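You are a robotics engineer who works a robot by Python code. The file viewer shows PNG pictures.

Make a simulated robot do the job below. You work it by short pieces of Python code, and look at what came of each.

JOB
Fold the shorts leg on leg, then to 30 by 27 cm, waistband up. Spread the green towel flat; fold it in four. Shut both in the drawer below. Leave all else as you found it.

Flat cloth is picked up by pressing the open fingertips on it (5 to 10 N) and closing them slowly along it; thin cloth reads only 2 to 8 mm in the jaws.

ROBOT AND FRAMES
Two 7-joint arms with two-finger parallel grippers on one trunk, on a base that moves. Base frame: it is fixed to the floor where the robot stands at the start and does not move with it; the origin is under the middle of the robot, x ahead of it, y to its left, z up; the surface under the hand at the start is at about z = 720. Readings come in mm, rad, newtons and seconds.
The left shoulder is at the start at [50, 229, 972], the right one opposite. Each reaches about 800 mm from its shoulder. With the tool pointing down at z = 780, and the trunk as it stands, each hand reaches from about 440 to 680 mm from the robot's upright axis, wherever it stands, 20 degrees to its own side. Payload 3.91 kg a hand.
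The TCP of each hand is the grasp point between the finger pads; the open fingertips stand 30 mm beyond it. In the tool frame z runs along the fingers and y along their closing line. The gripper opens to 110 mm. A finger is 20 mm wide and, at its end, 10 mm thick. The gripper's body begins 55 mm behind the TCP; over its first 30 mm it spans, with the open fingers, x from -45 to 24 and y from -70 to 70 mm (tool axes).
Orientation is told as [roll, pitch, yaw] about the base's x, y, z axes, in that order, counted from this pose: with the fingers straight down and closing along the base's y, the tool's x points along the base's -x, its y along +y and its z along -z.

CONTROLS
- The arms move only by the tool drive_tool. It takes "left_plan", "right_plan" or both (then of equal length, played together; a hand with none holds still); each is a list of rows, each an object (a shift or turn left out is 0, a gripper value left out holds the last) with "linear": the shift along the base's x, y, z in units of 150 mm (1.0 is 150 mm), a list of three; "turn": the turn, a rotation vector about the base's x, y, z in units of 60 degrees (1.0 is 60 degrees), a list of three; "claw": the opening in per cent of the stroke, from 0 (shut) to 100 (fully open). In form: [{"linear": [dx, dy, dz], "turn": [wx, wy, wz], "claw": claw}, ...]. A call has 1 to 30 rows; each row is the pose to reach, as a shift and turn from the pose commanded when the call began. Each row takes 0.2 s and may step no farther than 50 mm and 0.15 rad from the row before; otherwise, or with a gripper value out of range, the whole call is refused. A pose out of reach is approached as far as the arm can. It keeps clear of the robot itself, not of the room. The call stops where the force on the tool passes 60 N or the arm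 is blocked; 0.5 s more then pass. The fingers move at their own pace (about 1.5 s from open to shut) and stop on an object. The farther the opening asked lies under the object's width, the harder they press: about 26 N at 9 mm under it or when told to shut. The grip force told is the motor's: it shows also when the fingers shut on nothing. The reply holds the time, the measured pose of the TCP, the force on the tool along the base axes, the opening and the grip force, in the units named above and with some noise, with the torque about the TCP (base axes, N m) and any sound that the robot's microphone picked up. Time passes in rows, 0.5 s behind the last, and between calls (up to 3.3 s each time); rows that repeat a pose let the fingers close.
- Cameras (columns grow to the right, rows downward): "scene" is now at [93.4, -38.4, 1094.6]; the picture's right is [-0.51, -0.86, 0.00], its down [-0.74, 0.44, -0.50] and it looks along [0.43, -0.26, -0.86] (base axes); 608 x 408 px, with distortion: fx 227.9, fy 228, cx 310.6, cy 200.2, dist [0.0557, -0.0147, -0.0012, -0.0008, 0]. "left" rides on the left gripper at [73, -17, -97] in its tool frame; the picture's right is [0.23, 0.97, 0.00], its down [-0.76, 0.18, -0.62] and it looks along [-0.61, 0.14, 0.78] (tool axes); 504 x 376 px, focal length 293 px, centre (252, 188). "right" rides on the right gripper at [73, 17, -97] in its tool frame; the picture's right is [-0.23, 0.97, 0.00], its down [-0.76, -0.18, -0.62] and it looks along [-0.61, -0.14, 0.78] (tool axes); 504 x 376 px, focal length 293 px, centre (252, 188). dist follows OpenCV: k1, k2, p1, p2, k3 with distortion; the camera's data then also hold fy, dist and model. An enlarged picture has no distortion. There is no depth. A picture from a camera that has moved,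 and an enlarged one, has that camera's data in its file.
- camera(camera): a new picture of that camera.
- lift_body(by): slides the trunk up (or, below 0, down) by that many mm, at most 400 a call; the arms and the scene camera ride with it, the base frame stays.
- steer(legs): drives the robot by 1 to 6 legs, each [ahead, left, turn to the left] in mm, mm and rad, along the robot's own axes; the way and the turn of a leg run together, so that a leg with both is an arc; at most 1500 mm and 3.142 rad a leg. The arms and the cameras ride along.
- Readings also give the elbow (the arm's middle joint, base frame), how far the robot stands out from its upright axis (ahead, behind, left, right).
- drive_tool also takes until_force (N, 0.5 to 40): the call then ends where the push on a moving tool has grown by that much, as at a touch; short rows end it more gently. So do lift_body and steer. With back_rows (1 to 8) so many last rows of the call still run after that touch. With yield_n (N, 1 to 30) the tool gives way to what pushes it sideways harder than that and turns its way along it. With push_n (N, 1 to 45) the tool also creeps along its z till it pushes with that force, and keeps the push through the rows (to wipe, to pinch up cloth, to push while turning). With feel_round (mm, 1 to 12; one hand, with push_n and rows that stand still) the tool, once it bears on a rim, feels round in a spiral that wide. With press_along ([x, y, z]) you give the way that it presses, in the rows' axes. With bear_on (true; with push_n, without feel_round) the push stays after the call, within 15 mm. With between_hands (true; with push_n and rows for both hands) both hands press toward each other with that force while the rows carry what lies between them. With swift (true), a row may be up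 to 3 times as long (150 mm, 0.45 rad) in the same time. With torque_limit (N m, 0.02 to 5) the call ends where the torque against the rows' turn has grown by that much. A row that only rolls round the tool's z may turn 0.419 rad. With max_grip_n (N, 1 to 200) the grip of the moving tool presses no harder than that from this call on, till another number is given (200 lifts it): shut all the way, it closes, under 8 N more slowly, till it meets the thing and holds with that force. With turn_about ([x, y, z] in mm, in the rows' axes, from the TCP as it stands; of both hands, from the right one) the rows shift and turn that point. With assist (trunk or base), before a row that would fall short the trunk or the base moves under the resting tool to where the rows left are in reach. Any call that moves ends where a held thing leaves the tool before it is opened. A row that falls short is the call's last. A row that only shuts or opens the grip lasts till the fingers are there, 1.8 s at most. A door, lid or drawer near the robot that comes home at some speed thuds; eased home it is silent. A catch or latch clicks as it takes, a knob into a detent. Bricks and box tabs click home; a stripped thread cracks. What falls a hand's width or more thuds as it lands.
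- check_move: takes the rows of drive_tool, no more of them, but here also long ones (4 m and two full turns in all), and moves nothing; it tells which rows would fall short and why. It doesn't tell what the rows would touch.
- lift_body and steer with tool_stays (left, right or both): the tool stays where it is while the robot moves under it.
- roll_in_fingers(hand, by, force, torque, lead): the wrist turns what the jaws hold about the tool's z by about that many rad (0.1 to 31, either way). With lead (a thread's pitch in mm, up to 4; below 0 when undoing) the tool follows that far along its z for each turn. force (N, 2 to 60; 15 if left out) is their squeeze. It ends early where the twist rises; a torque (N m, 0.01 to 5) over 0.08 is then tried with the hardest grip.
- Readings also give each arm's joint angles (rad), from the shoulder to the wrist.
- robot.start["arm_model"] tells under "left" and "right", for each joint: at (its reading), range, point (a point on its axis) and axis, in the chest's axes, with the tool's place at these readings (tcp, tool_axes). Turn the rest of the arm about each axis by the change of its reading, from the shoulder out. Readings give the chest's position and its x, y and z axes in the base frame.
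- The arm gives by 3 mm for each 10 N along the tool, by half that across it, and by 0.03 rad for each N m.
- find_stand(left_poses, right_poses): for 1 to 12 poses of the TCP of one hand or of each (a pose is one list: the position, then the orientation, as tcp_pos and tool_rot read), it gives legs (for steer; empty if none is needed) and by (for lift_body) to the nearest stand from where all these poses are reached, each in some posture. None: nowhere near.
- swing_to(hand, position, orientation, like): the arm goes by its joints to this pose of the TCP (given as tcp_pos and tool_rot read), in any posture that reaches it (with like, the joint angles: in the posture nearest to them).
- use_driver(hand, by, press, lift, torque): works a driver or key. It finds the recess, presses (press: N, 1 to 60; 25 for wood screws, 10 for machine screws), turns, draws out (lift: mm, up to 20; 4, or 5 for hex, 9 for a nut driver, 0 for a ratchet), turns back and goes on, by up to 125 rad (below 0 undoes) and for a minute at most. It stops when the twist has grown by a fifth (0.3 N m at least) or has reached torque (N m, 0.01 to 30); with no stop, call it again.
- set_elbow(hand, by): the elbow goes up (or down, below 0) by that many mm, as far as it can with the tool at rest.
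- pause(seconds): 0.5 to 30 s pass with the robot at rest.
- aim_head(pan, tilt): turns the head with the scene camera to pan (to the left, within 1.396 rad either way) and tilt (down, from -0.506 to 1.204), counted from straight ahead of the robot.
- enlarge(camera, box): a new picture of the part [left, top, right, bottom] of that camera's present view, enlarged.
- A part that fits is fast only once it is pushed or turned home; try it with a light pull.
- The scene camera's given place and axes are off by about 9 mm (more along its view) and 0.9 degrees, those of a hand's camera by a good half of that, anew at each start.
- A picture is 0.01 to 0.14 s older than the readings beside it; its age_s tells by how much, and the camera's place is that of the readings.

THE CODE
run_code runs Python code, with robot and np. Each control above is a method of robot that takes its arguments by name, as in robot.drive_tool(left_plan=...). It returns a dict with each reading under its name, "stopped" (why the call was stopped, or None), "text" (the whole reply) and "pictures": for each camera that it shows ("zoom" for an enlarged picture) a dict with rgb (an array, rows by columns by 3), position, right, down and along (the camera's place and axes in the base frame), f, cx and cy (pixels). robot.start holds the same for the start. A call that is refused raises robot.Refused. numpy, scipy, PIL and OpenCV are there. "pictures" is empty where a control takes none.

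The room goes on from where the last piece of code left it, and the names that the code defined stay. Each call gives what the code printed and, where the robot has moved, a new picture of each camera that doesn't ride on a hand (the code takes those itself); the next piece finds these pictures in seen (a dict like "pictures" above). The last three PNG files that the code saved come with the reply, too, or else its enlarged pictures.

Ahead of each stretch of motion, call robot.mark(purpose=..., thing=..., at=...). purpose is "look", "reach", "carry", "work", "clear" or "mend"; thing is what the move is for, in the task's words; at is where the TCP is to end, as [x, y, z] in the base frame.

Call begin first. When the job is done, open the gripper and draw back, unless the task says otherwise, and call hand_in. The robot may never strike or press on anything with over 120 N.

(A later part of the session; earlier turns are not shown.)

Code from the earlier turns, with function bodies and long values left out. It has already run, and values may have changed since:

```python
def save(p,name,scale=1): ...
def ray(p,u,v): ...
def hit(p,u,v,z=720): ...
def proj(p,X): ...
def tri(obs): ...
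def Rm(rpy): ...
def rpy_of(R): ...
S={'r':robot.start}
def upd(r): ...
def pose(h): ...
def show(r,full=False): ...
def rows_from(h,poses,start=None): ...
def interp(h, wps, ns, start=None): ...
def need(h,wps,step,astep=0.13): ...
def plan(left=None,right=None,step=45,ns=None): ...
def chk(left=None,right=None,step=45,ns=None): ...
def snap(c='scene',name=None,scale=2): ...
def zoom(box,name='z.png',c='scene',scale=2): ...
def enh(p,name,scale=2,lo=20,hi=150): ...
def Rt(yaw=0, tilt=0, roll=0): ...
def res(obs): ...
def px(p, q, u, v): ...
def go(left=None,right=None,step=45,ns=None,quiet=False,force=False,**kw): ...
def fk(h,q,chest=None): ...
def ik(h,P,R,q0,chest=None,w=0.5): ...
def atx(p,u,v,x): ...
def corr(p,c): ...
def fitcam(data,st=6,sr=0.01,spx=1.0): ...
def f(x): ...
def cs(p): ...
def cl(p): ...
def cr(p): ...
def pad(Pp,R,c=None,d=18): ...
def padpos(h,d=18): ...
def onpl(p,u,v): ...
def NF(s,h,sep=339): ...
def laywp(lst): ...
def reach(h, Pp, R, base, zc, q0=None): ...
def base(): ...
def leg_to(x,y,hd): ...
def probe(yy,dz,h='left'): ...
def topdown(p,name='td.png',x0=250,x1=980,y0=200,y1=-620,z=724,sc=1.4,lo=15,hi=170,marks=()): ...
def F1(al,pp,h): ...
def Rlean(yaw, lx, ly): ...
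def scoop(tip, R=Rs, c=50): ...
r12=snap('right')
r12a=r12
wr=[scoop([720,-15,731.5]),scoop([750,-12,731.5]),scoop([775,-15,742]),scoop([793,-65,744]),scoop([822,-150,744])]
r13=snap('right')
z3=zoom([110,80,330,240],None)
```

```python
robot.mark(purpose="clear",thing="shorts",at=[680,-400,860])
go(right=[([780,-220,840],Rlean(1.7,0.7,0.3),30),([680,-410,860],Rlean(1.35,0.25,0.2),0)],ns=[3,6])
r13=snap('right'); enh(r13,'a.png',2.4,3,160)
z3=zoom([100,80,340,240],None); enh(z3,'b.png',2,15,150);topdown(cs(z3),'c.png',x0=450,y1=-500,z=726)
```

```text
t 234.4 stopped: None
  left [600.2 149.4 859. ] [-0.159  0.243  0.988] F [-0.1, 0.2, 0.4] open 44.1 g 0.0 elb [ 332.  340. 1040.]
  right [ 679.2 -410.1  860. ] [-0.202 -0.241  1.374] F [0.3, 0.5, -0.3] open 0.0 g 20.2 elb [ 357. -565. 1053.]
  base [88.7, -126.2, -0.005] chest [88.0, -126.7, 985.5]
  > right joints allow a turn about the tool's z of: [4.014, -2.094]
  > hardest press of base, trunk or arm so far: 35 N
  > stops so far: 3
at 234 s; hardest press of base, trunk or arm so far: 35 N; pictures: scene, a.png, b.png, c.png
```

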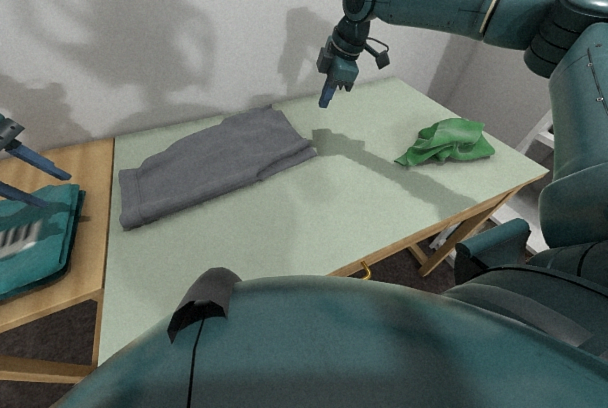

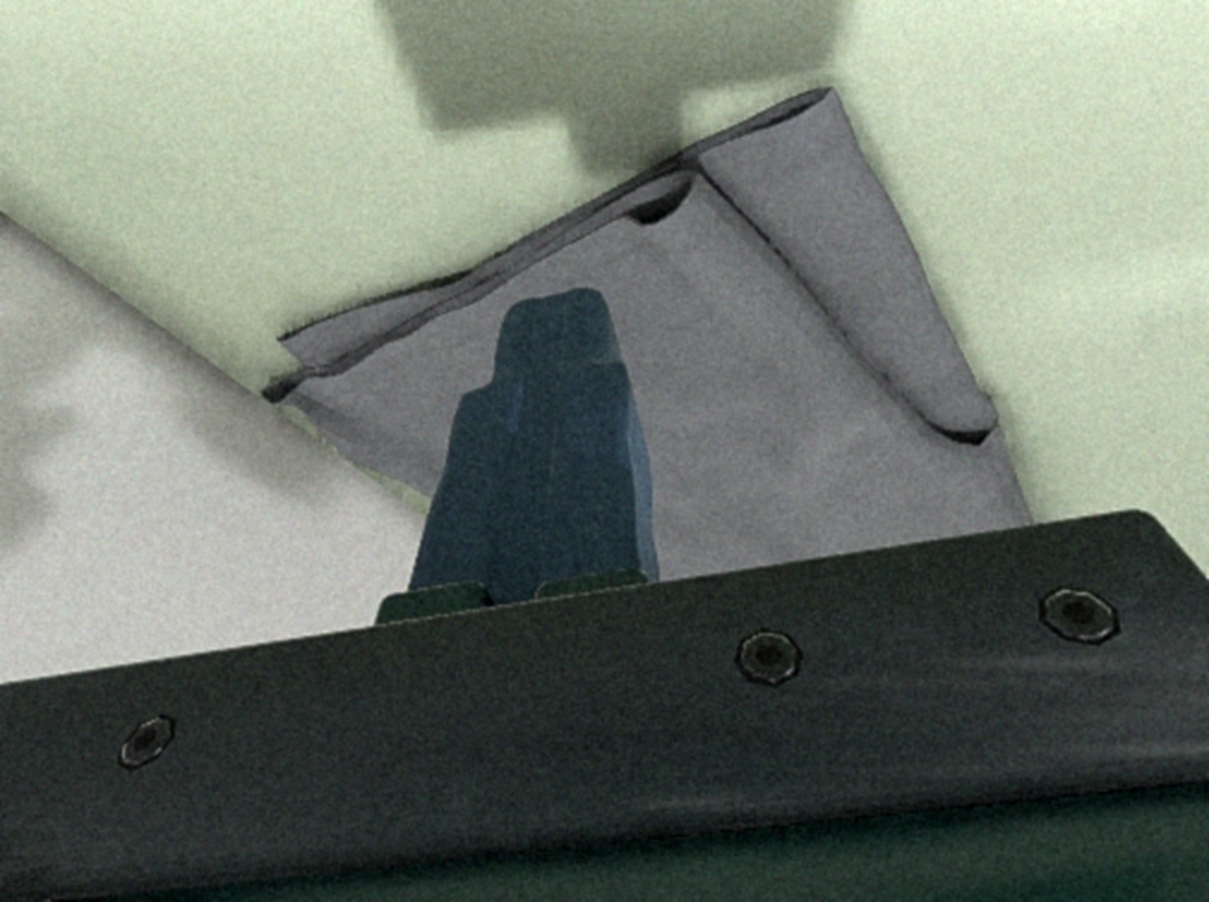

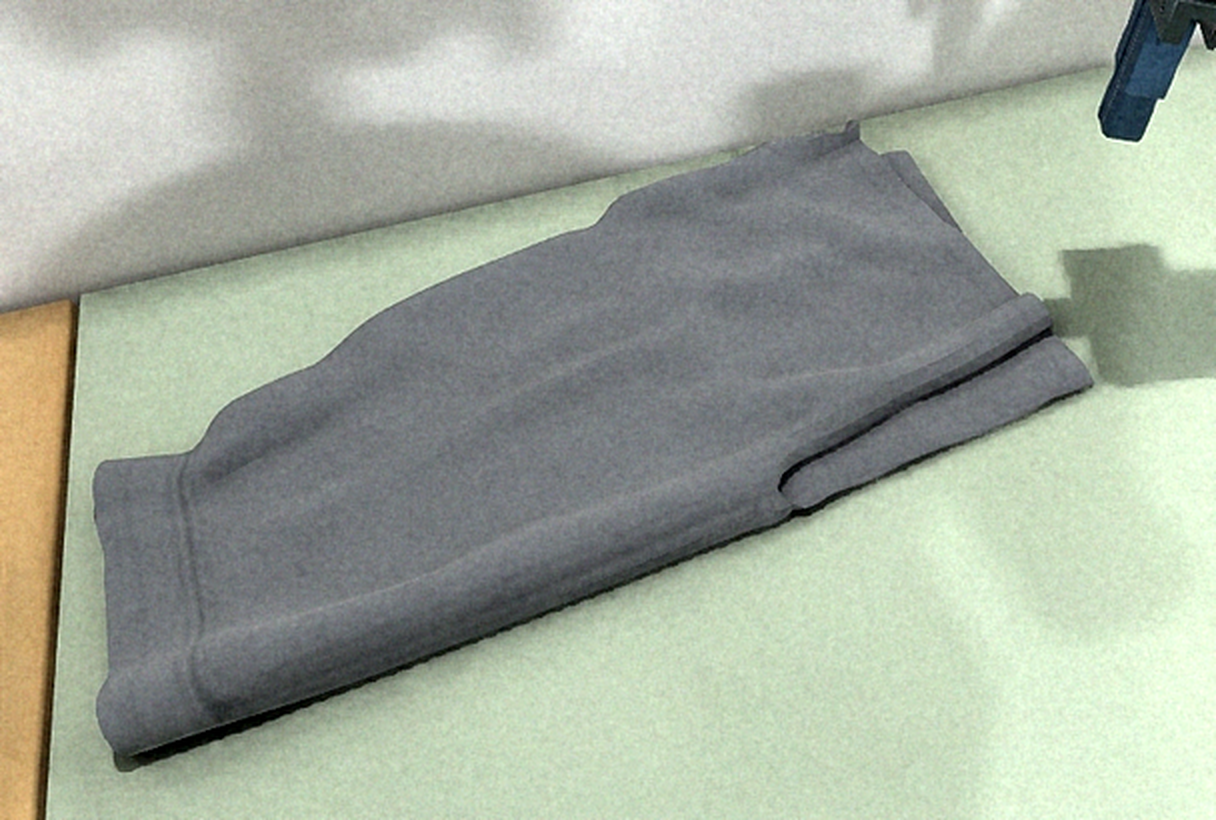

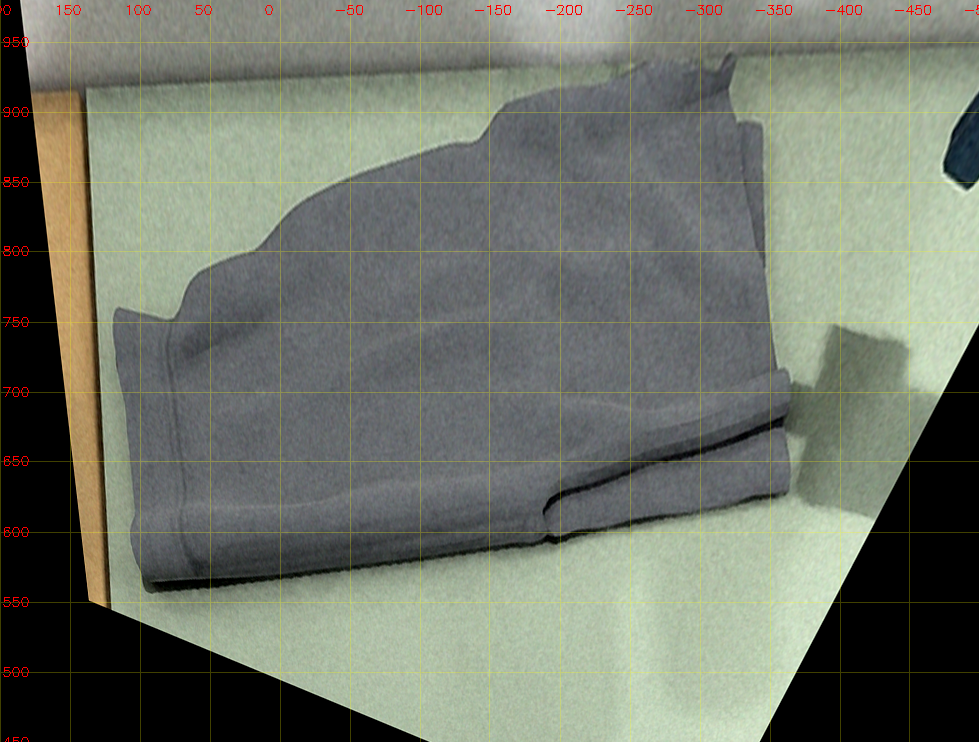

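```python
print([hit(cr(r13),u/2.4,v/2.4,z).round() for u,v,z in [(832,88,725),(697,172,732),(280,340,725),(268,392,738),(995,425,728)]])
robot.mark(purpose="mend",thing="shorts, top leg",at=[672,-262,757])
Rd=Rt(0.2,0.15)
go(right=[([705,-300,810],Rt(0.6,0.15),100),([708,-255,772],Rd,100)],ns=[6,4])
go(right=[([708,-255,748],Rd,100)],ns=[8],until_force=1.2)
r13=snap('right'); enh(r13,'a.png',2.4,3,160)
```

```text
[array([ 637., -376.,  725.]), array([ 679., -369.,  732.]), array([ 887., -355.,  725.]), array([ 906., -339.,  738.]), array([ 606., -209.,  728.])]
t 236.9 stopped: None
  left [600.2 149.2 859.1] [-0.159  0.241  0.988] F [-0.1, 0.3, 0.3] open 44.1 g 0.1 elb [ 332.  339. 1040.]
  right [ 708.  -255.4  772. ] [ 0.002 -0.148  0.201] F [-0.1, 0.1, -0.1] open 110.1 g 0.0 elb [ 437. -421. 1034.]
  base [88.7, -126.2, -0.005] chest [87.9, -126.8, 985.6]
  > right joints allow a turn about the tool's z of: [2.618, -3.491]
  > hardest press of base, trunk or arm so far: 35 N
  > stops so far: 3
t 239.0 stopped: stopped in row 8 (right hand): the force on the tool changed by as much as was asked; the commanded pose now lies on the row's line, as far along as the tool got
  left [600.1 149.2 859.2] [-0.159  0.241  0.988] F [-0.2, 0.3, 0.3] open 44.1 g 0.1 elb [ 332.  339. 1040.]
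  right [ 708.3 -254.7  755.2] [ 0.    -0.149  0.204] F [-0.1, 0.3, 0.9] open 110.1 g 0.1 elb [ 439. -420. 1024.]
  base [88.7, -126.2, -0.005] chest [87.8, -126.8, 985.6]
  > right joints allow a turn about the tool's z of: [2.618, -3.491]
  > hardest press of base, trunk or arm so far: 35 N
  > stops so far: 3
  > stopped in row 8 (right hand): the force on the tool changed by as much as was asked; the commanded pose now lies on the row's line, as far along as the tool got
at 239 s; hardest press of base, trunk or arm so far: 35 N; pictures: scene, a.png
```

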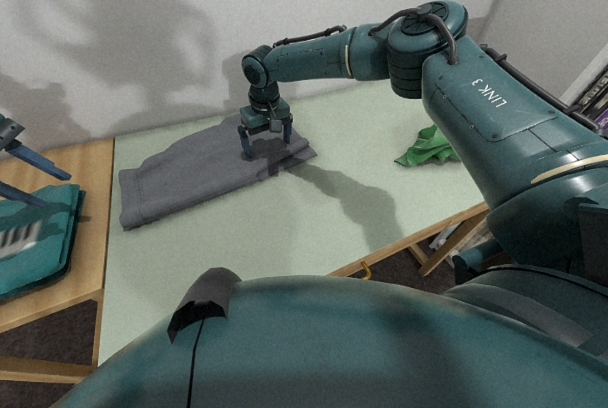

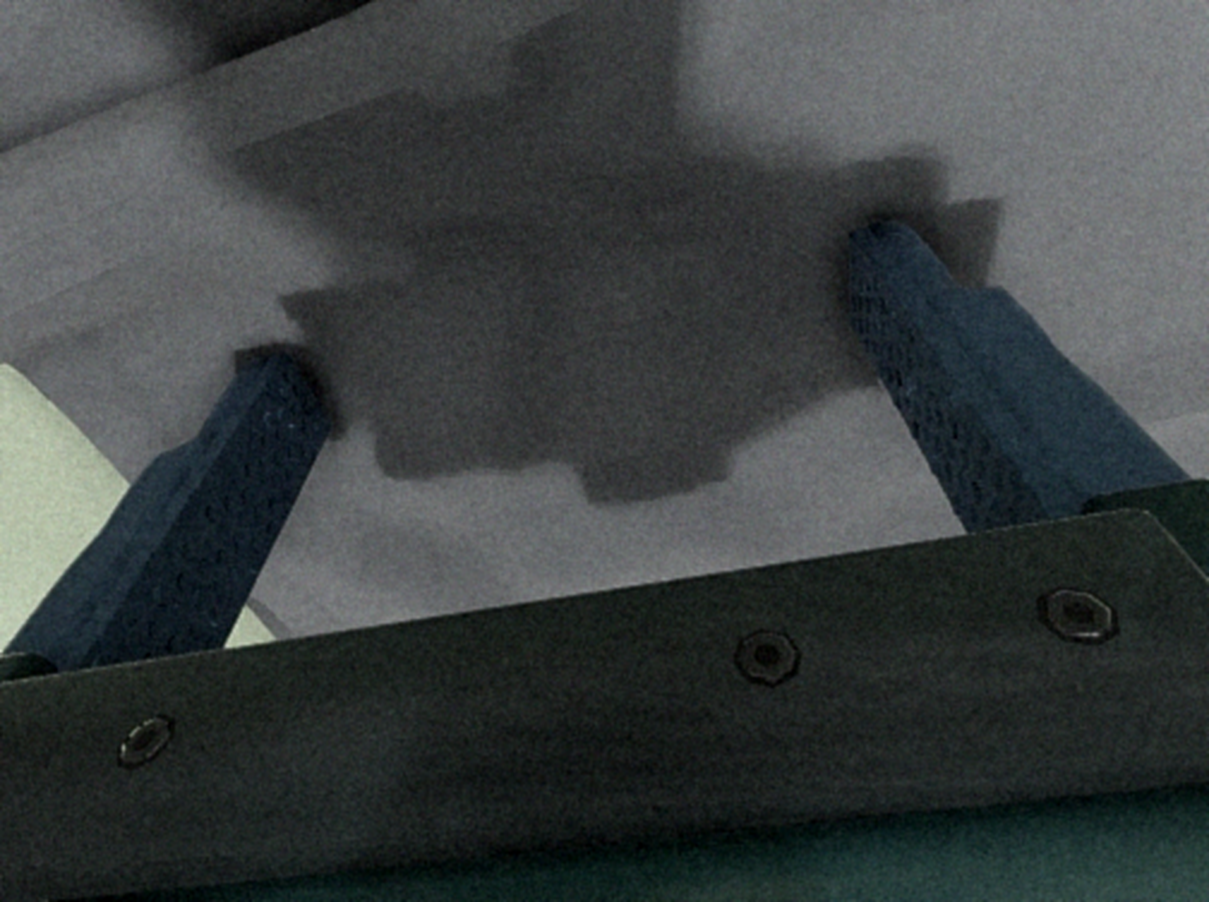

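```python
P,R=pose('right')
go(right=[(P+[-33,-8,0],Rt(0.14,0.15),None)],ns=[6])
r13=snap('right'); enh(r13,'a.png',2.4,3,160)
z3=zoom([100,80,340,240],None); enh(z3,'b.png',2,15,150);topdown(cs(z3),'c.png',x0=450,y1=-500,z=726)
```

```text
t 240.5 stopped: None
  left [600.1 149.2 859.2] [-0.159  0.241  0.988] F [-0.2, 0.3, 0.4] open 44.1 g 0.0 elb [ 332.  339. 1040.]
  right [ 675.3 -262.4  755. ] [-0.004 -0.157  0.14 ] F [0.9, 0.7, 0.3] open 110.1 g 0.0 elb [ 428. -449. 1040.]
  base [88.7, -126.2, -0.005] chest [87.9, -126.8, 985.6]
  > right joints allow a turn about the tool's z of: [2.443, -3.665]
  > hardest press of base, trunk or arm so far: 35 N
  > stops so far: 3
at 241 s; hardest press of base, trunk or arm so far: 35 N; pictures: scene, a.png, b.png, c.png
```

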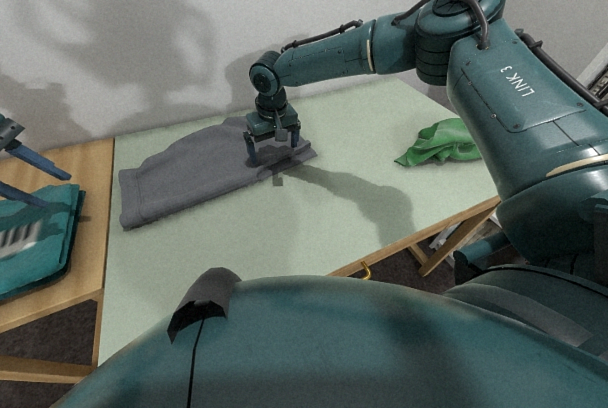

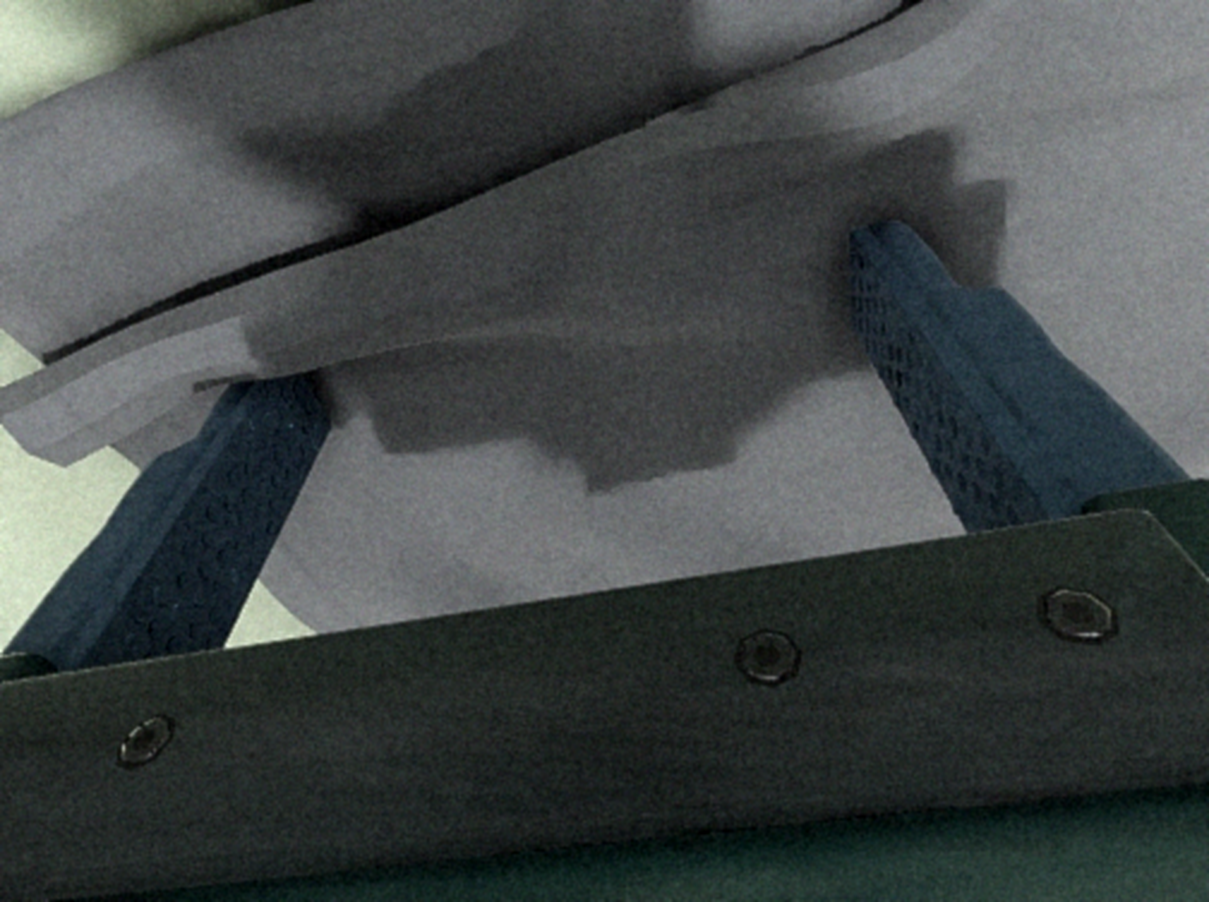

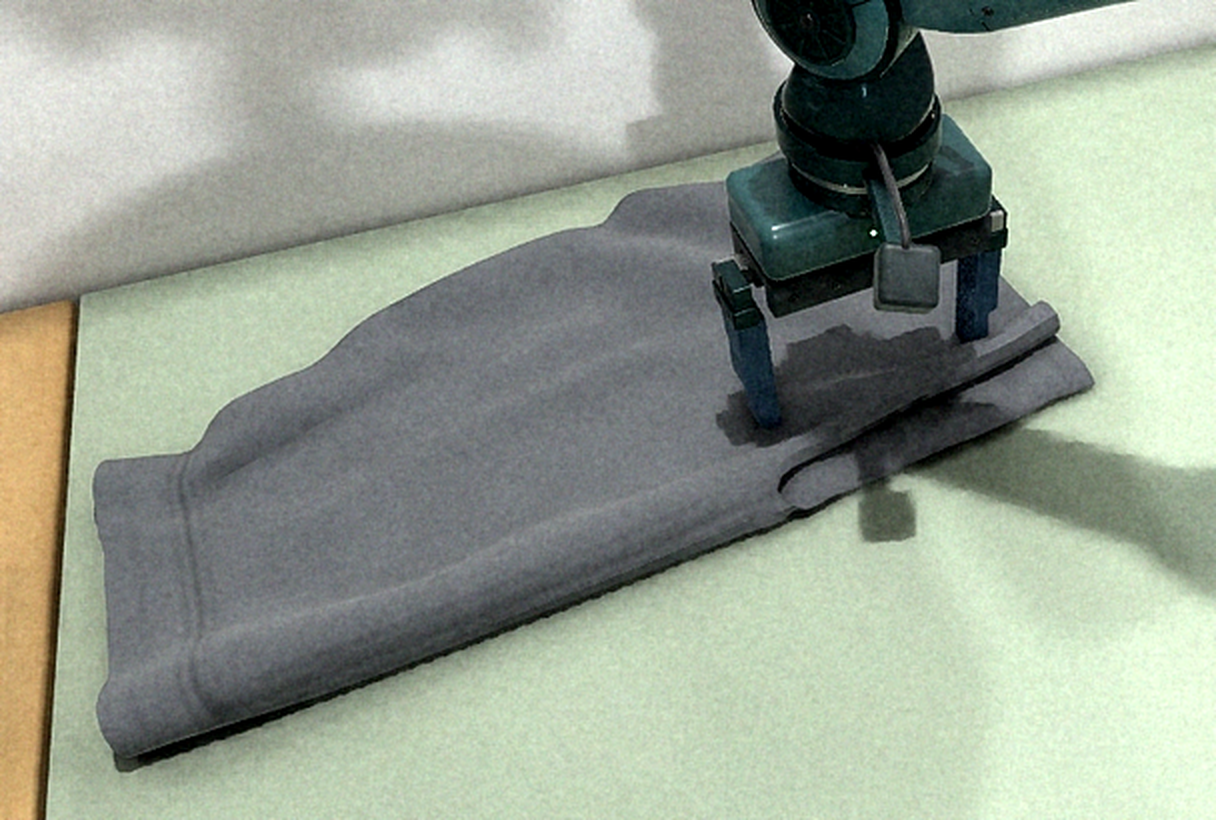

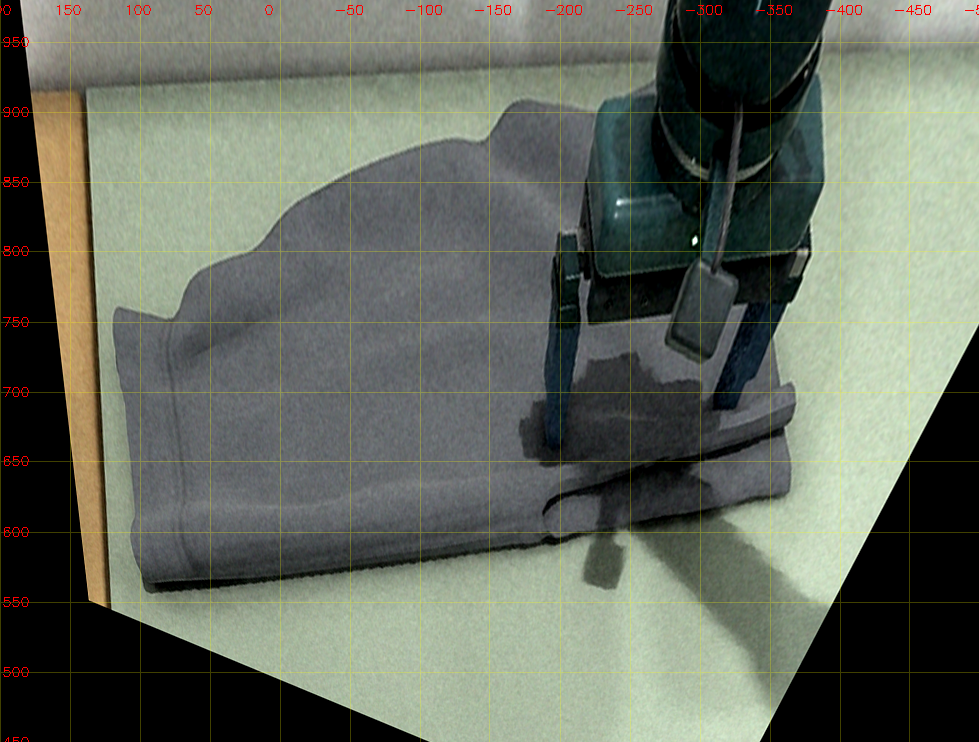

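```python
Rg=Rt(1.7,0.3)
go(right=[([676,-270,790],Rt(0.35,0.15),60),([682,-375,785],Rg,42)],ns=[2,11])
r14=snap('right'); enh(r14,'a.png',2.4,3,160)
z3=zoom([220,80,370,180],None); enh(z3,'b.png',2,15,150)
```

```text
t 243.5 stopped: None
  left [600.1 149.1 859.2] [-0.159  0.241  0.988] F [-0.2, 0.2, 0.3] open 44.1 g 0.1 elb [ 332.  339. 1040.]
  right [ 681.5 -376.   784.4] [ 0.007 -0.304  1.696] F [0.1, 0.6, -0.2] open 46.2 g 0.1 elb [ 403. -515. 1001.]
  base [88.7, -126.2, -0.005] chest [87.9, -126.9, 985.8]
  > right joints allow a turn about the tool's z of: [4.538, -1.571]
  > hardest press of base, trunk or arm so far: 35 N
  > stops so far: 3
at 244 s; hardest press of base, trunk or arm so far: 35 N; pictures: scene, a.png, b.png
```

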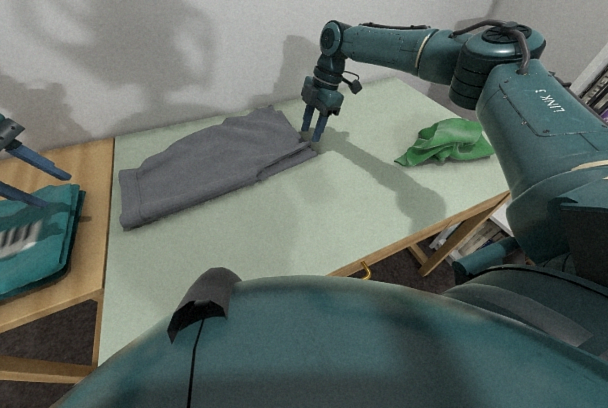

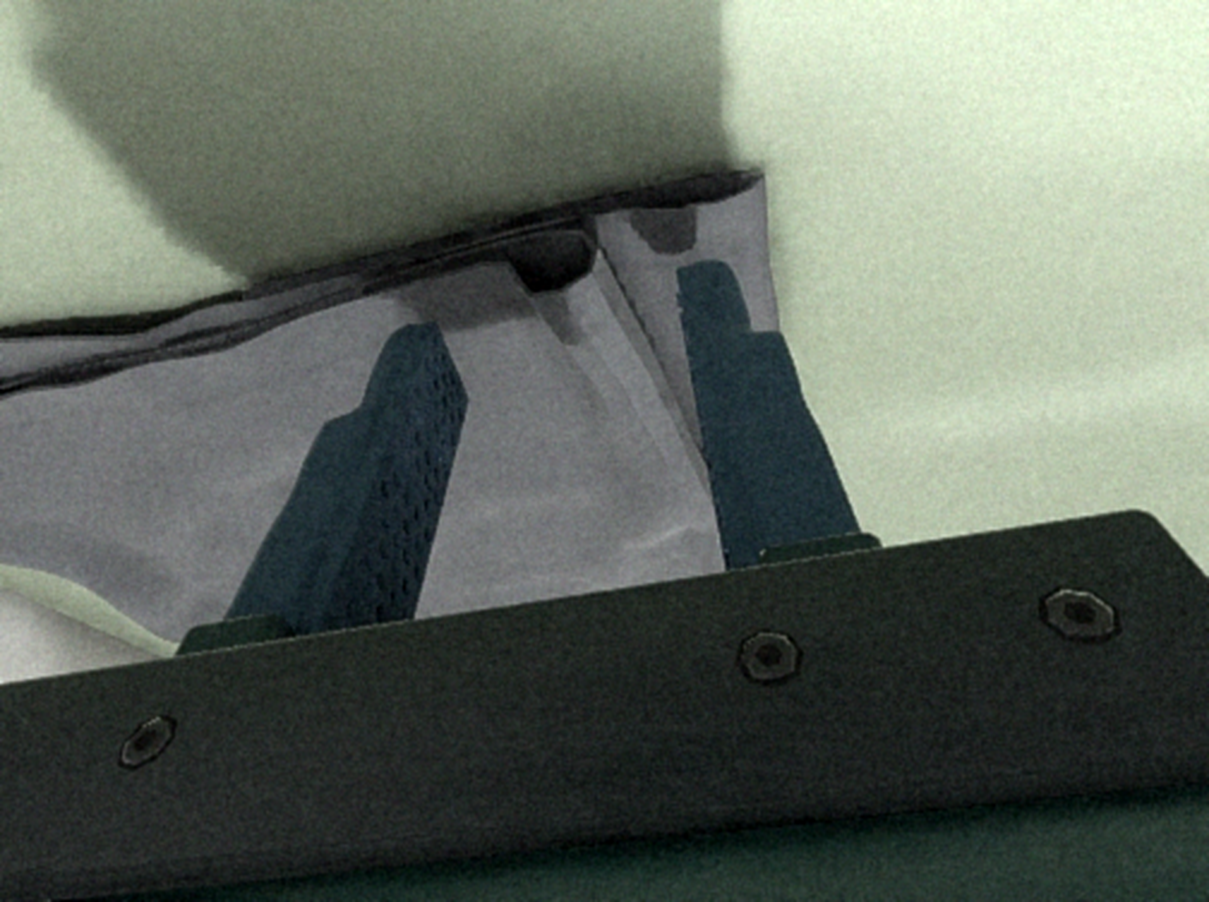

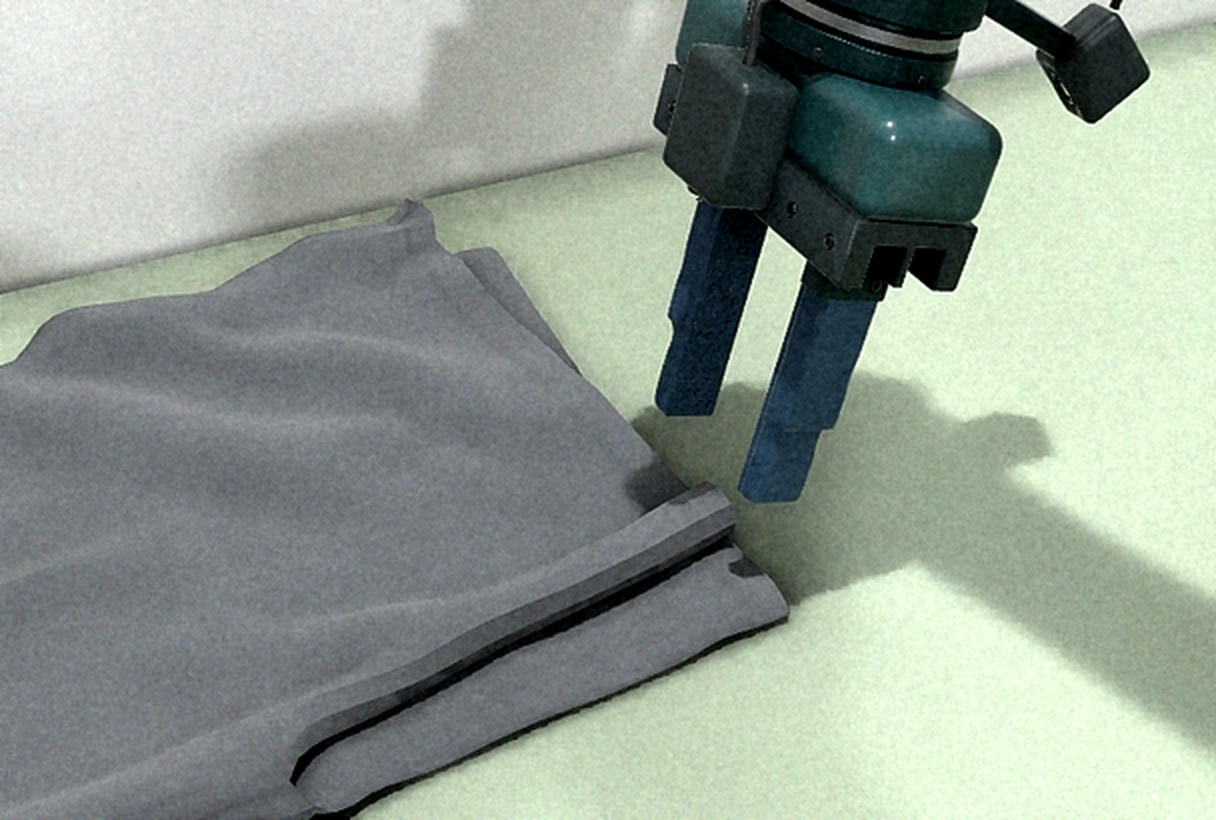

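```python
Lp=hit(cr(r14),556/2.4,260/2.4,734); Bc=hit(cr(r14),764/2.4,175/2.4,725); print(Lp,Bc)
tip=np.array([Lp[0]-1,Lp[1]+11,731.0])
go(right=[pad(tip+[0,0,8],Rg,36,30),pad(tip,Rg,36,30)],ns=[2,2])
go(right=[(None,None,0)],ns=[1])
r15=snap('right'); enh(r15,'a.png',2.4,3,160)
```

```text
[ 682.01565987 -367.70826237  734.        ] [ 636.70627758 -375.74378535  725.        ]
t 244.8 stopped: None
  left [600.1 149.2 859.2] [-0.159  0.241  0.988] F [-0.2, 0.3, 0.3] open 44.1 g 0.1 elb [ 332.  339. 1040.]
  right [ 683.1 -364.1  759.8] [ 0.002 -0.291  1.698] F [-0.2, 0.7, -0.1] open 39.3 g 0.0 elb [ 408. -509.  990.]
  base [88.7, -126.2, -0.005] chest [87.9, -126.8, 985.8]
  > right joints allow a turn about the tool's z of: [4.538, -1.571]
  > hardest press of base, trunk or arm so far: 35 N
  > stops so far: 3
t 245.5 stopped: None
  left [600.2 149.2 859.1] [-0.159  0.241  0.988] F [-0.1, 0.3, 0.2] open 44.1 g 0.0 elb [ 332.  339. 1040.]
  right [ 683.1 -364.   759.9] [ 0.002 -0.291  1.698] F [0.2, 1.1, -0.1] open 7.5 g 26.2 elb [ 408. -509.  990.]
  base [88.7, -126.2, -0.005] chest [87.9, -126.8, 985.8]
  > right joints allow a turn about the tool's z of: [4.538, -1.571]
  > hardest press of base, trunk or arm so far: 35 N
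  > stops so far: 3
at 246 s; hardest press of base, trunk or arm so far: 35 N; pictures: scene, a.png
```

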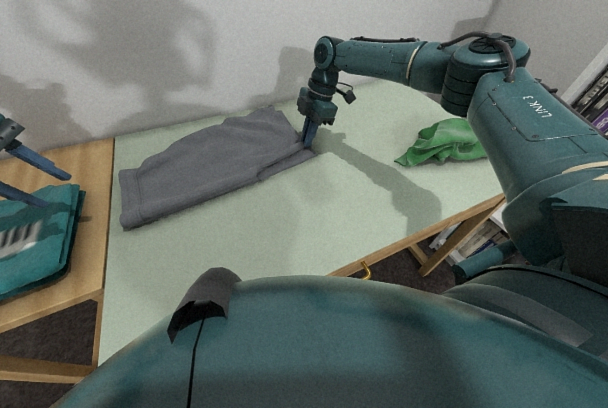

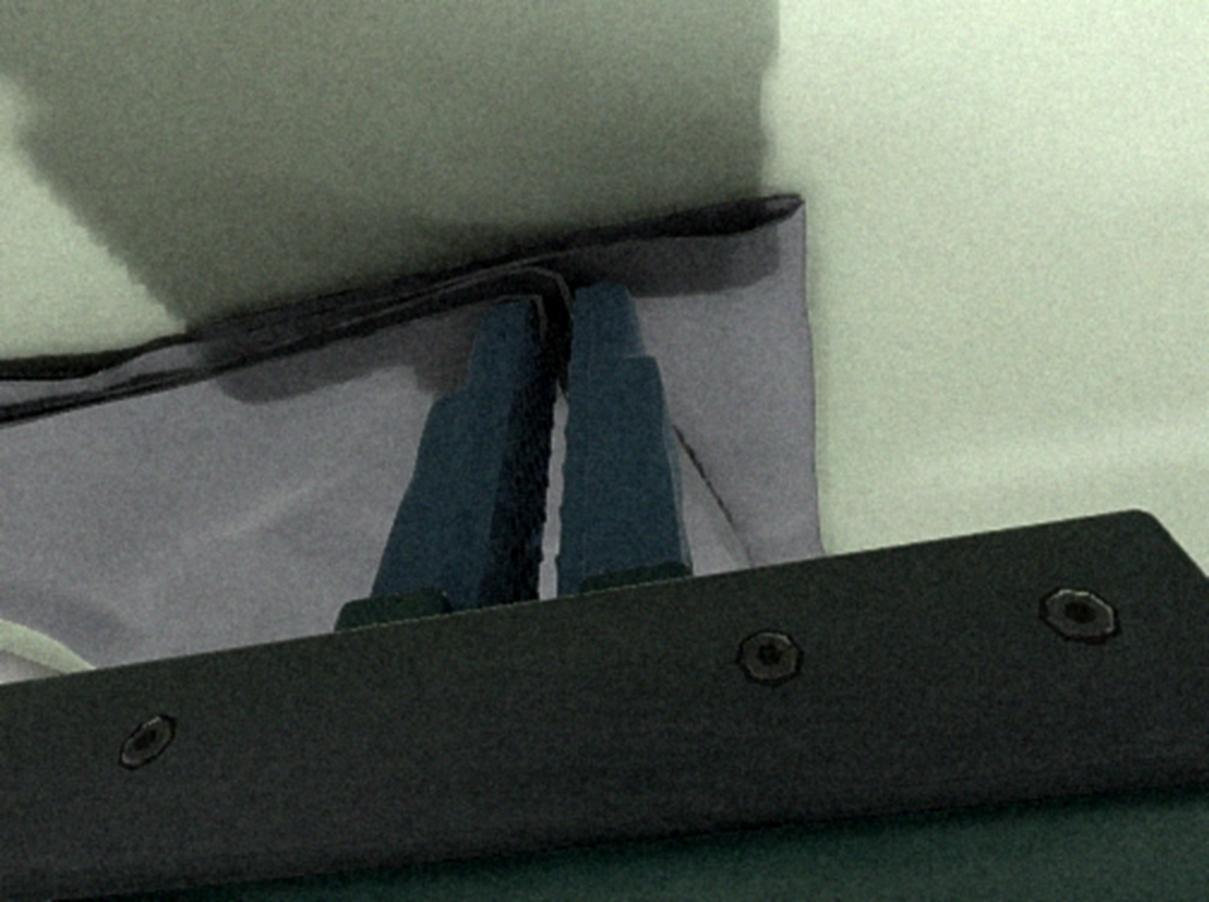

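```python
P,R=pose('right')
go(right=[(P+[-16,-4,5],R,0),(P+[-33,-7,2],R,0)],ns=[2,2])
robot.mark(purpose="clear",thing="shorts",at=[600,-420,850])
P,R=pose('right')
go(right=[(P+[-3,0,0],R,22),(P+[-16,-3,8],R,22),(P+[-25,-25,50],R,30),([620,-430,860],Rlean(1.4,0.2,0.25),40)],ns=[2,2,2,3])
r15=snap('right'); enh(r15,'a.png',2.4,3,160)
z3=zoom([100,80,340,240],None); enh(z3,'b.png',2,15,150);topdown(cs(z3),'c.png',x0=450,y1=-500,z=726)
```

```text
t 246.8 stopped: None
  left [600.3 149.2 859.3] [-0.159  0.241  0.988] F [-0.2, 0.0, 0.1] open 44.1 g 0.0 elb [ 332.  339. 1041.]
  right [ 649.9 -371.8  762.2] [ 0.    -0.293  1.698] F [0.5, 1.3, -0.1] open 2.7 g 26.3 elb [ 385. -542.  999.]
  base [88.7, -126.2, -0.005] chest [88.1, -126.6, 986.7]
  > right joints allow a turn about the tool's z of: [4.538, -1.745]
  > hardest press of base, trunk or arm so far: 35 N
  > stops so far: 3
t 249.0 stopped: None
  left [600.3 149.2 859.1] [-0.159  0.241  0.988] F [0.0, 0.1, 0.2] open 44.1 g 0.0 elb [ 332.  340. 1041.]
  right [ 620.1 -429.7  860.1] [-0.156 -0.274  1.423] F [0.1, 1.1, -0.2] open 43.5 g 0.1 elb [ 313. -607. 1037.]
  base [88.7, -126.2, -0.005] chest [88.1, -126.7, 986.2]
  > right joints allow a turn about the tool's z of: [4.014, -2.094]
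  > hardest press of base, trunk or arm so far: 35 N
  > stops so far: 3
at 249 s; hardest press of base, trunk or arm so far: 35 N; pictures: scene, a.png, b.png, c.png
```

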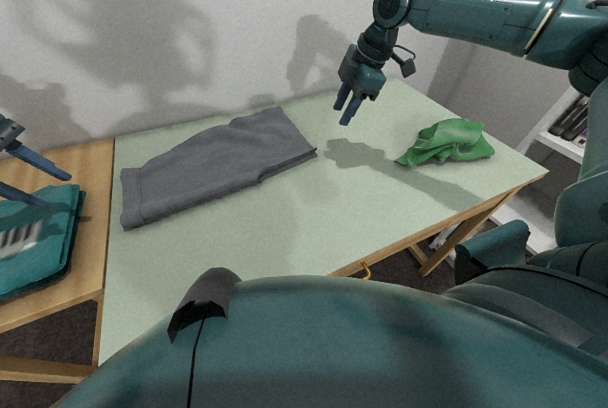

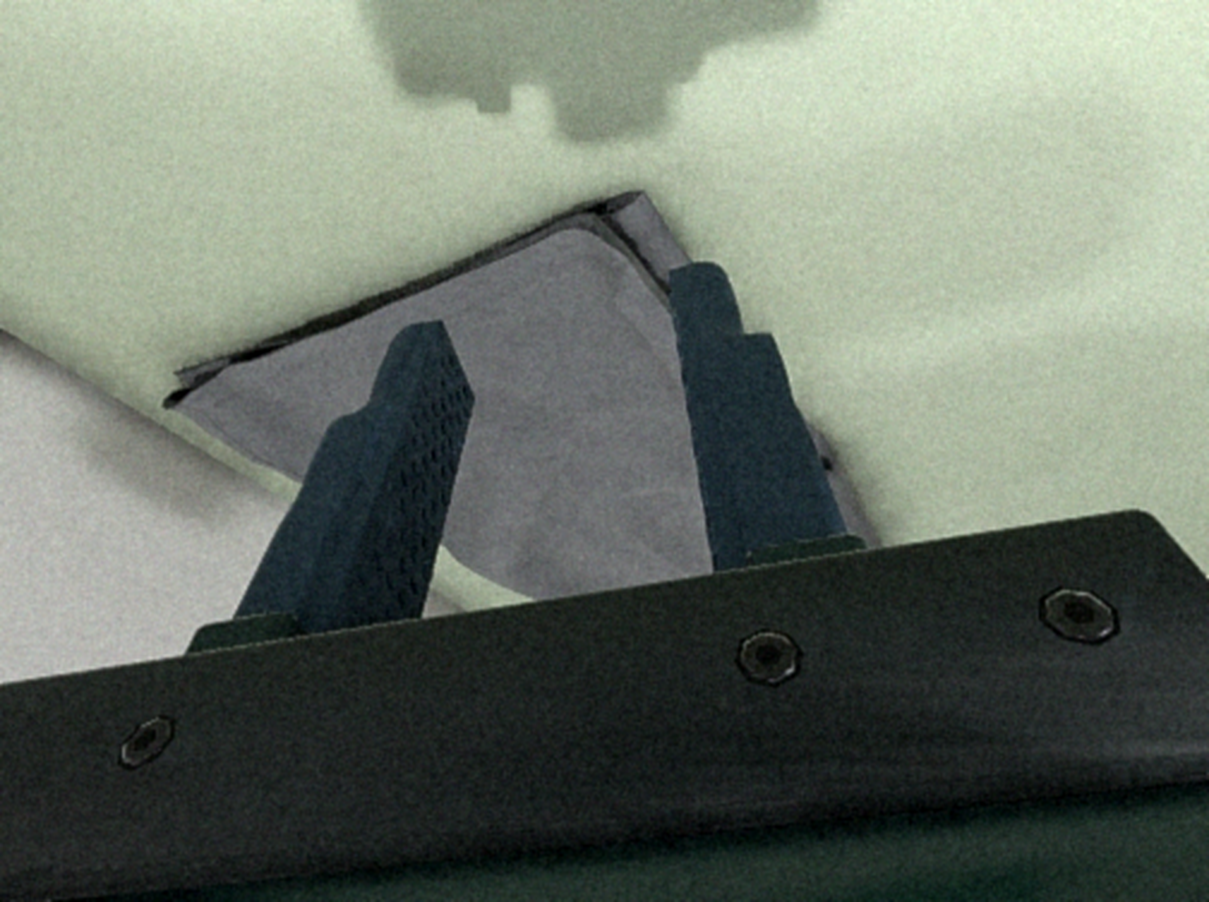

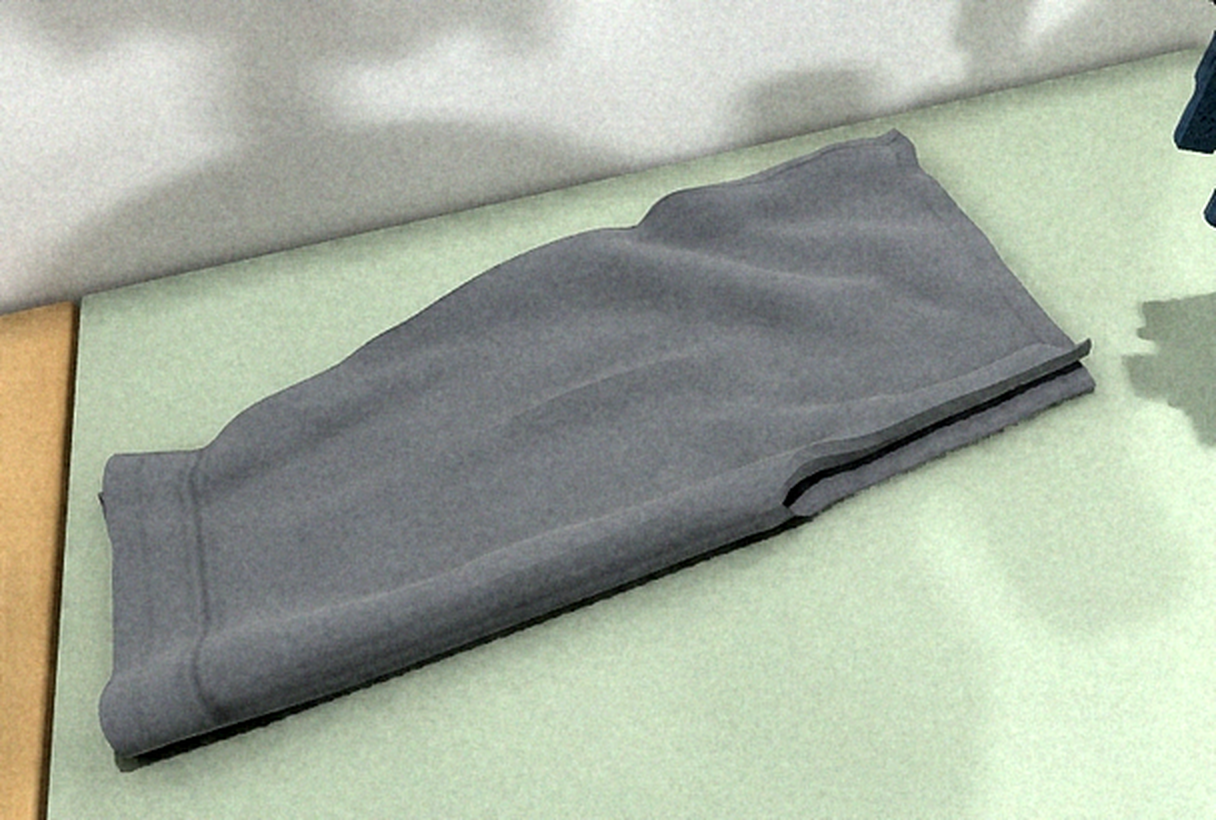

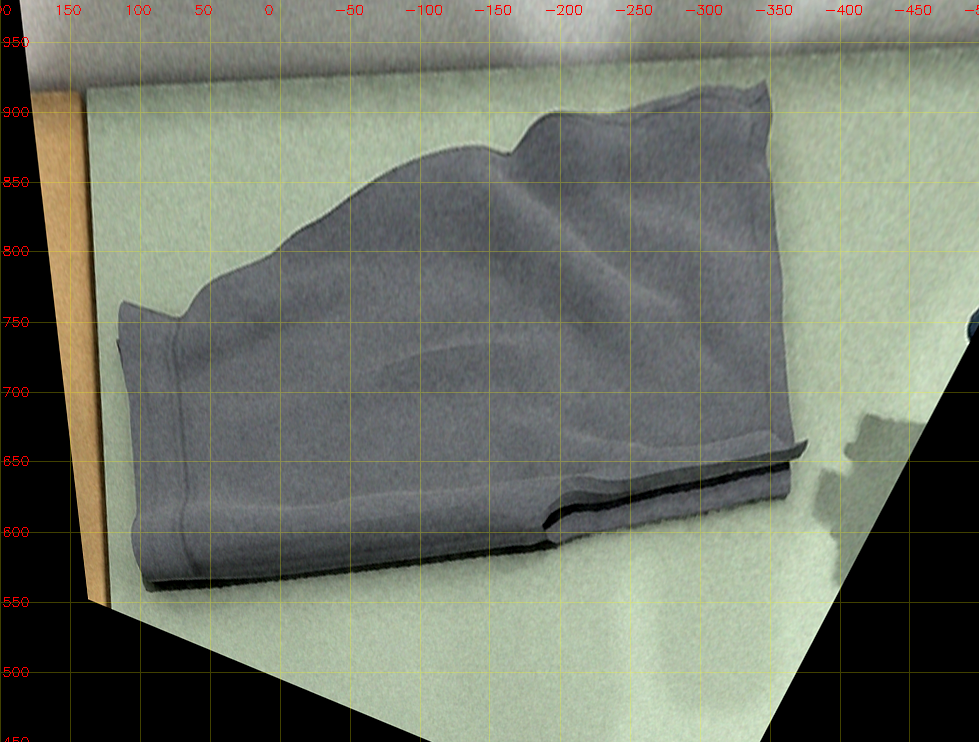

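```python
p=snap('scene','s0.png')
show(S['r'])
```

```text
t 249.0 stopped: None
  left [600.3 149.2 859.1] [-0.159  0.241  0.988] F [0.0, 0.1, 0.2] open 44.1 g 0.0 elb [ 332.  340. 1041.]
  right [ 620.1 -429.7  860.1] [-0.156 -0.274  1.423] F [0.1, 1.1, -0.2] open 43.5 g 0.1 elb [ 313. -607. 1037.]
  base [88.7, -126.2, -0.005] chest [88.1, -126.7, 986.2]
  > right joints allow a turn about the tool's z of: [4.014, -2.094]
  > hardest press of base, trunk or arm so far: 35 N
  > stops so far: 3
at 249 s; hardest press of base, trunk or arm so far: 35 N; pictures: s0.png
```

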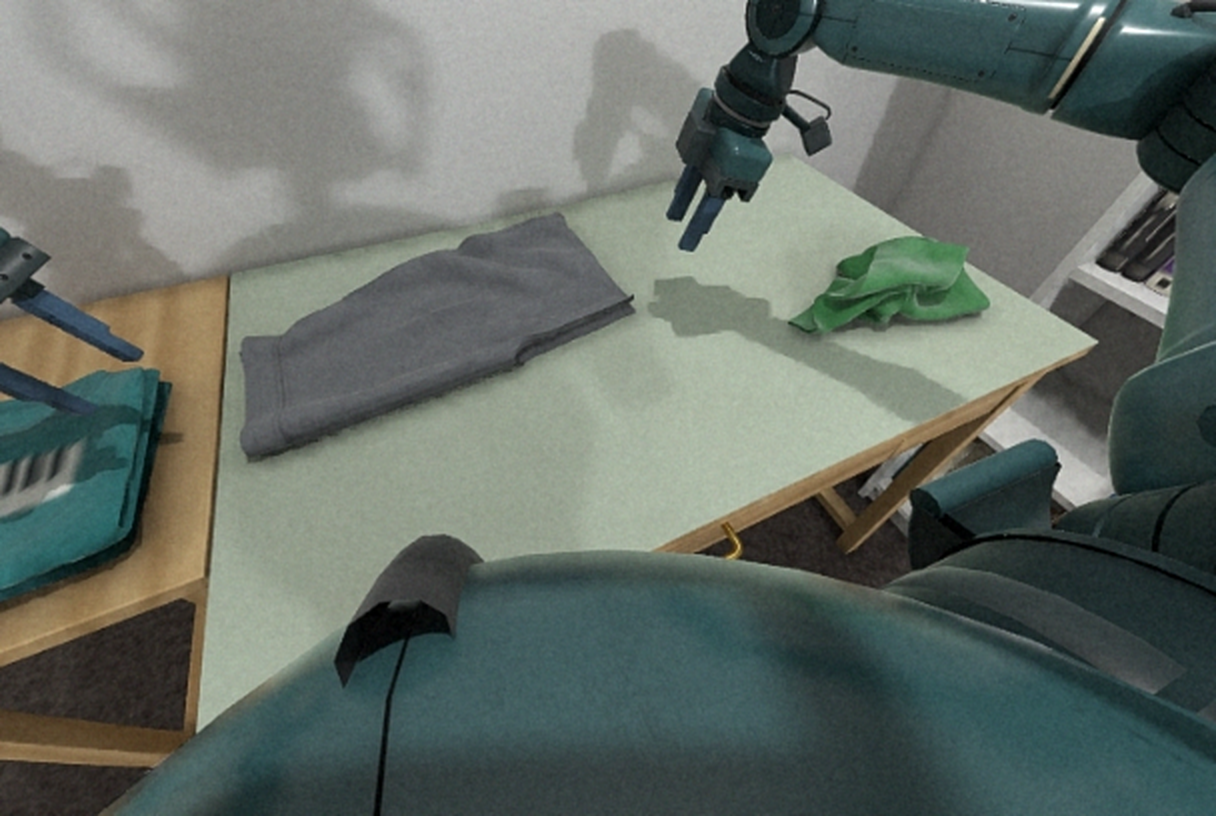

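```python
z1=zoom([105,80,335,245],'z1.png')
topdown(cs(z1),'td.png',x0=480,x1=980,y0=200,y1=-450,z=726,sc=1.9)
```

```text
at 249 s; hardest press of base, trunk or arm so far: 35 N; pictures: z1.png, td.png
```

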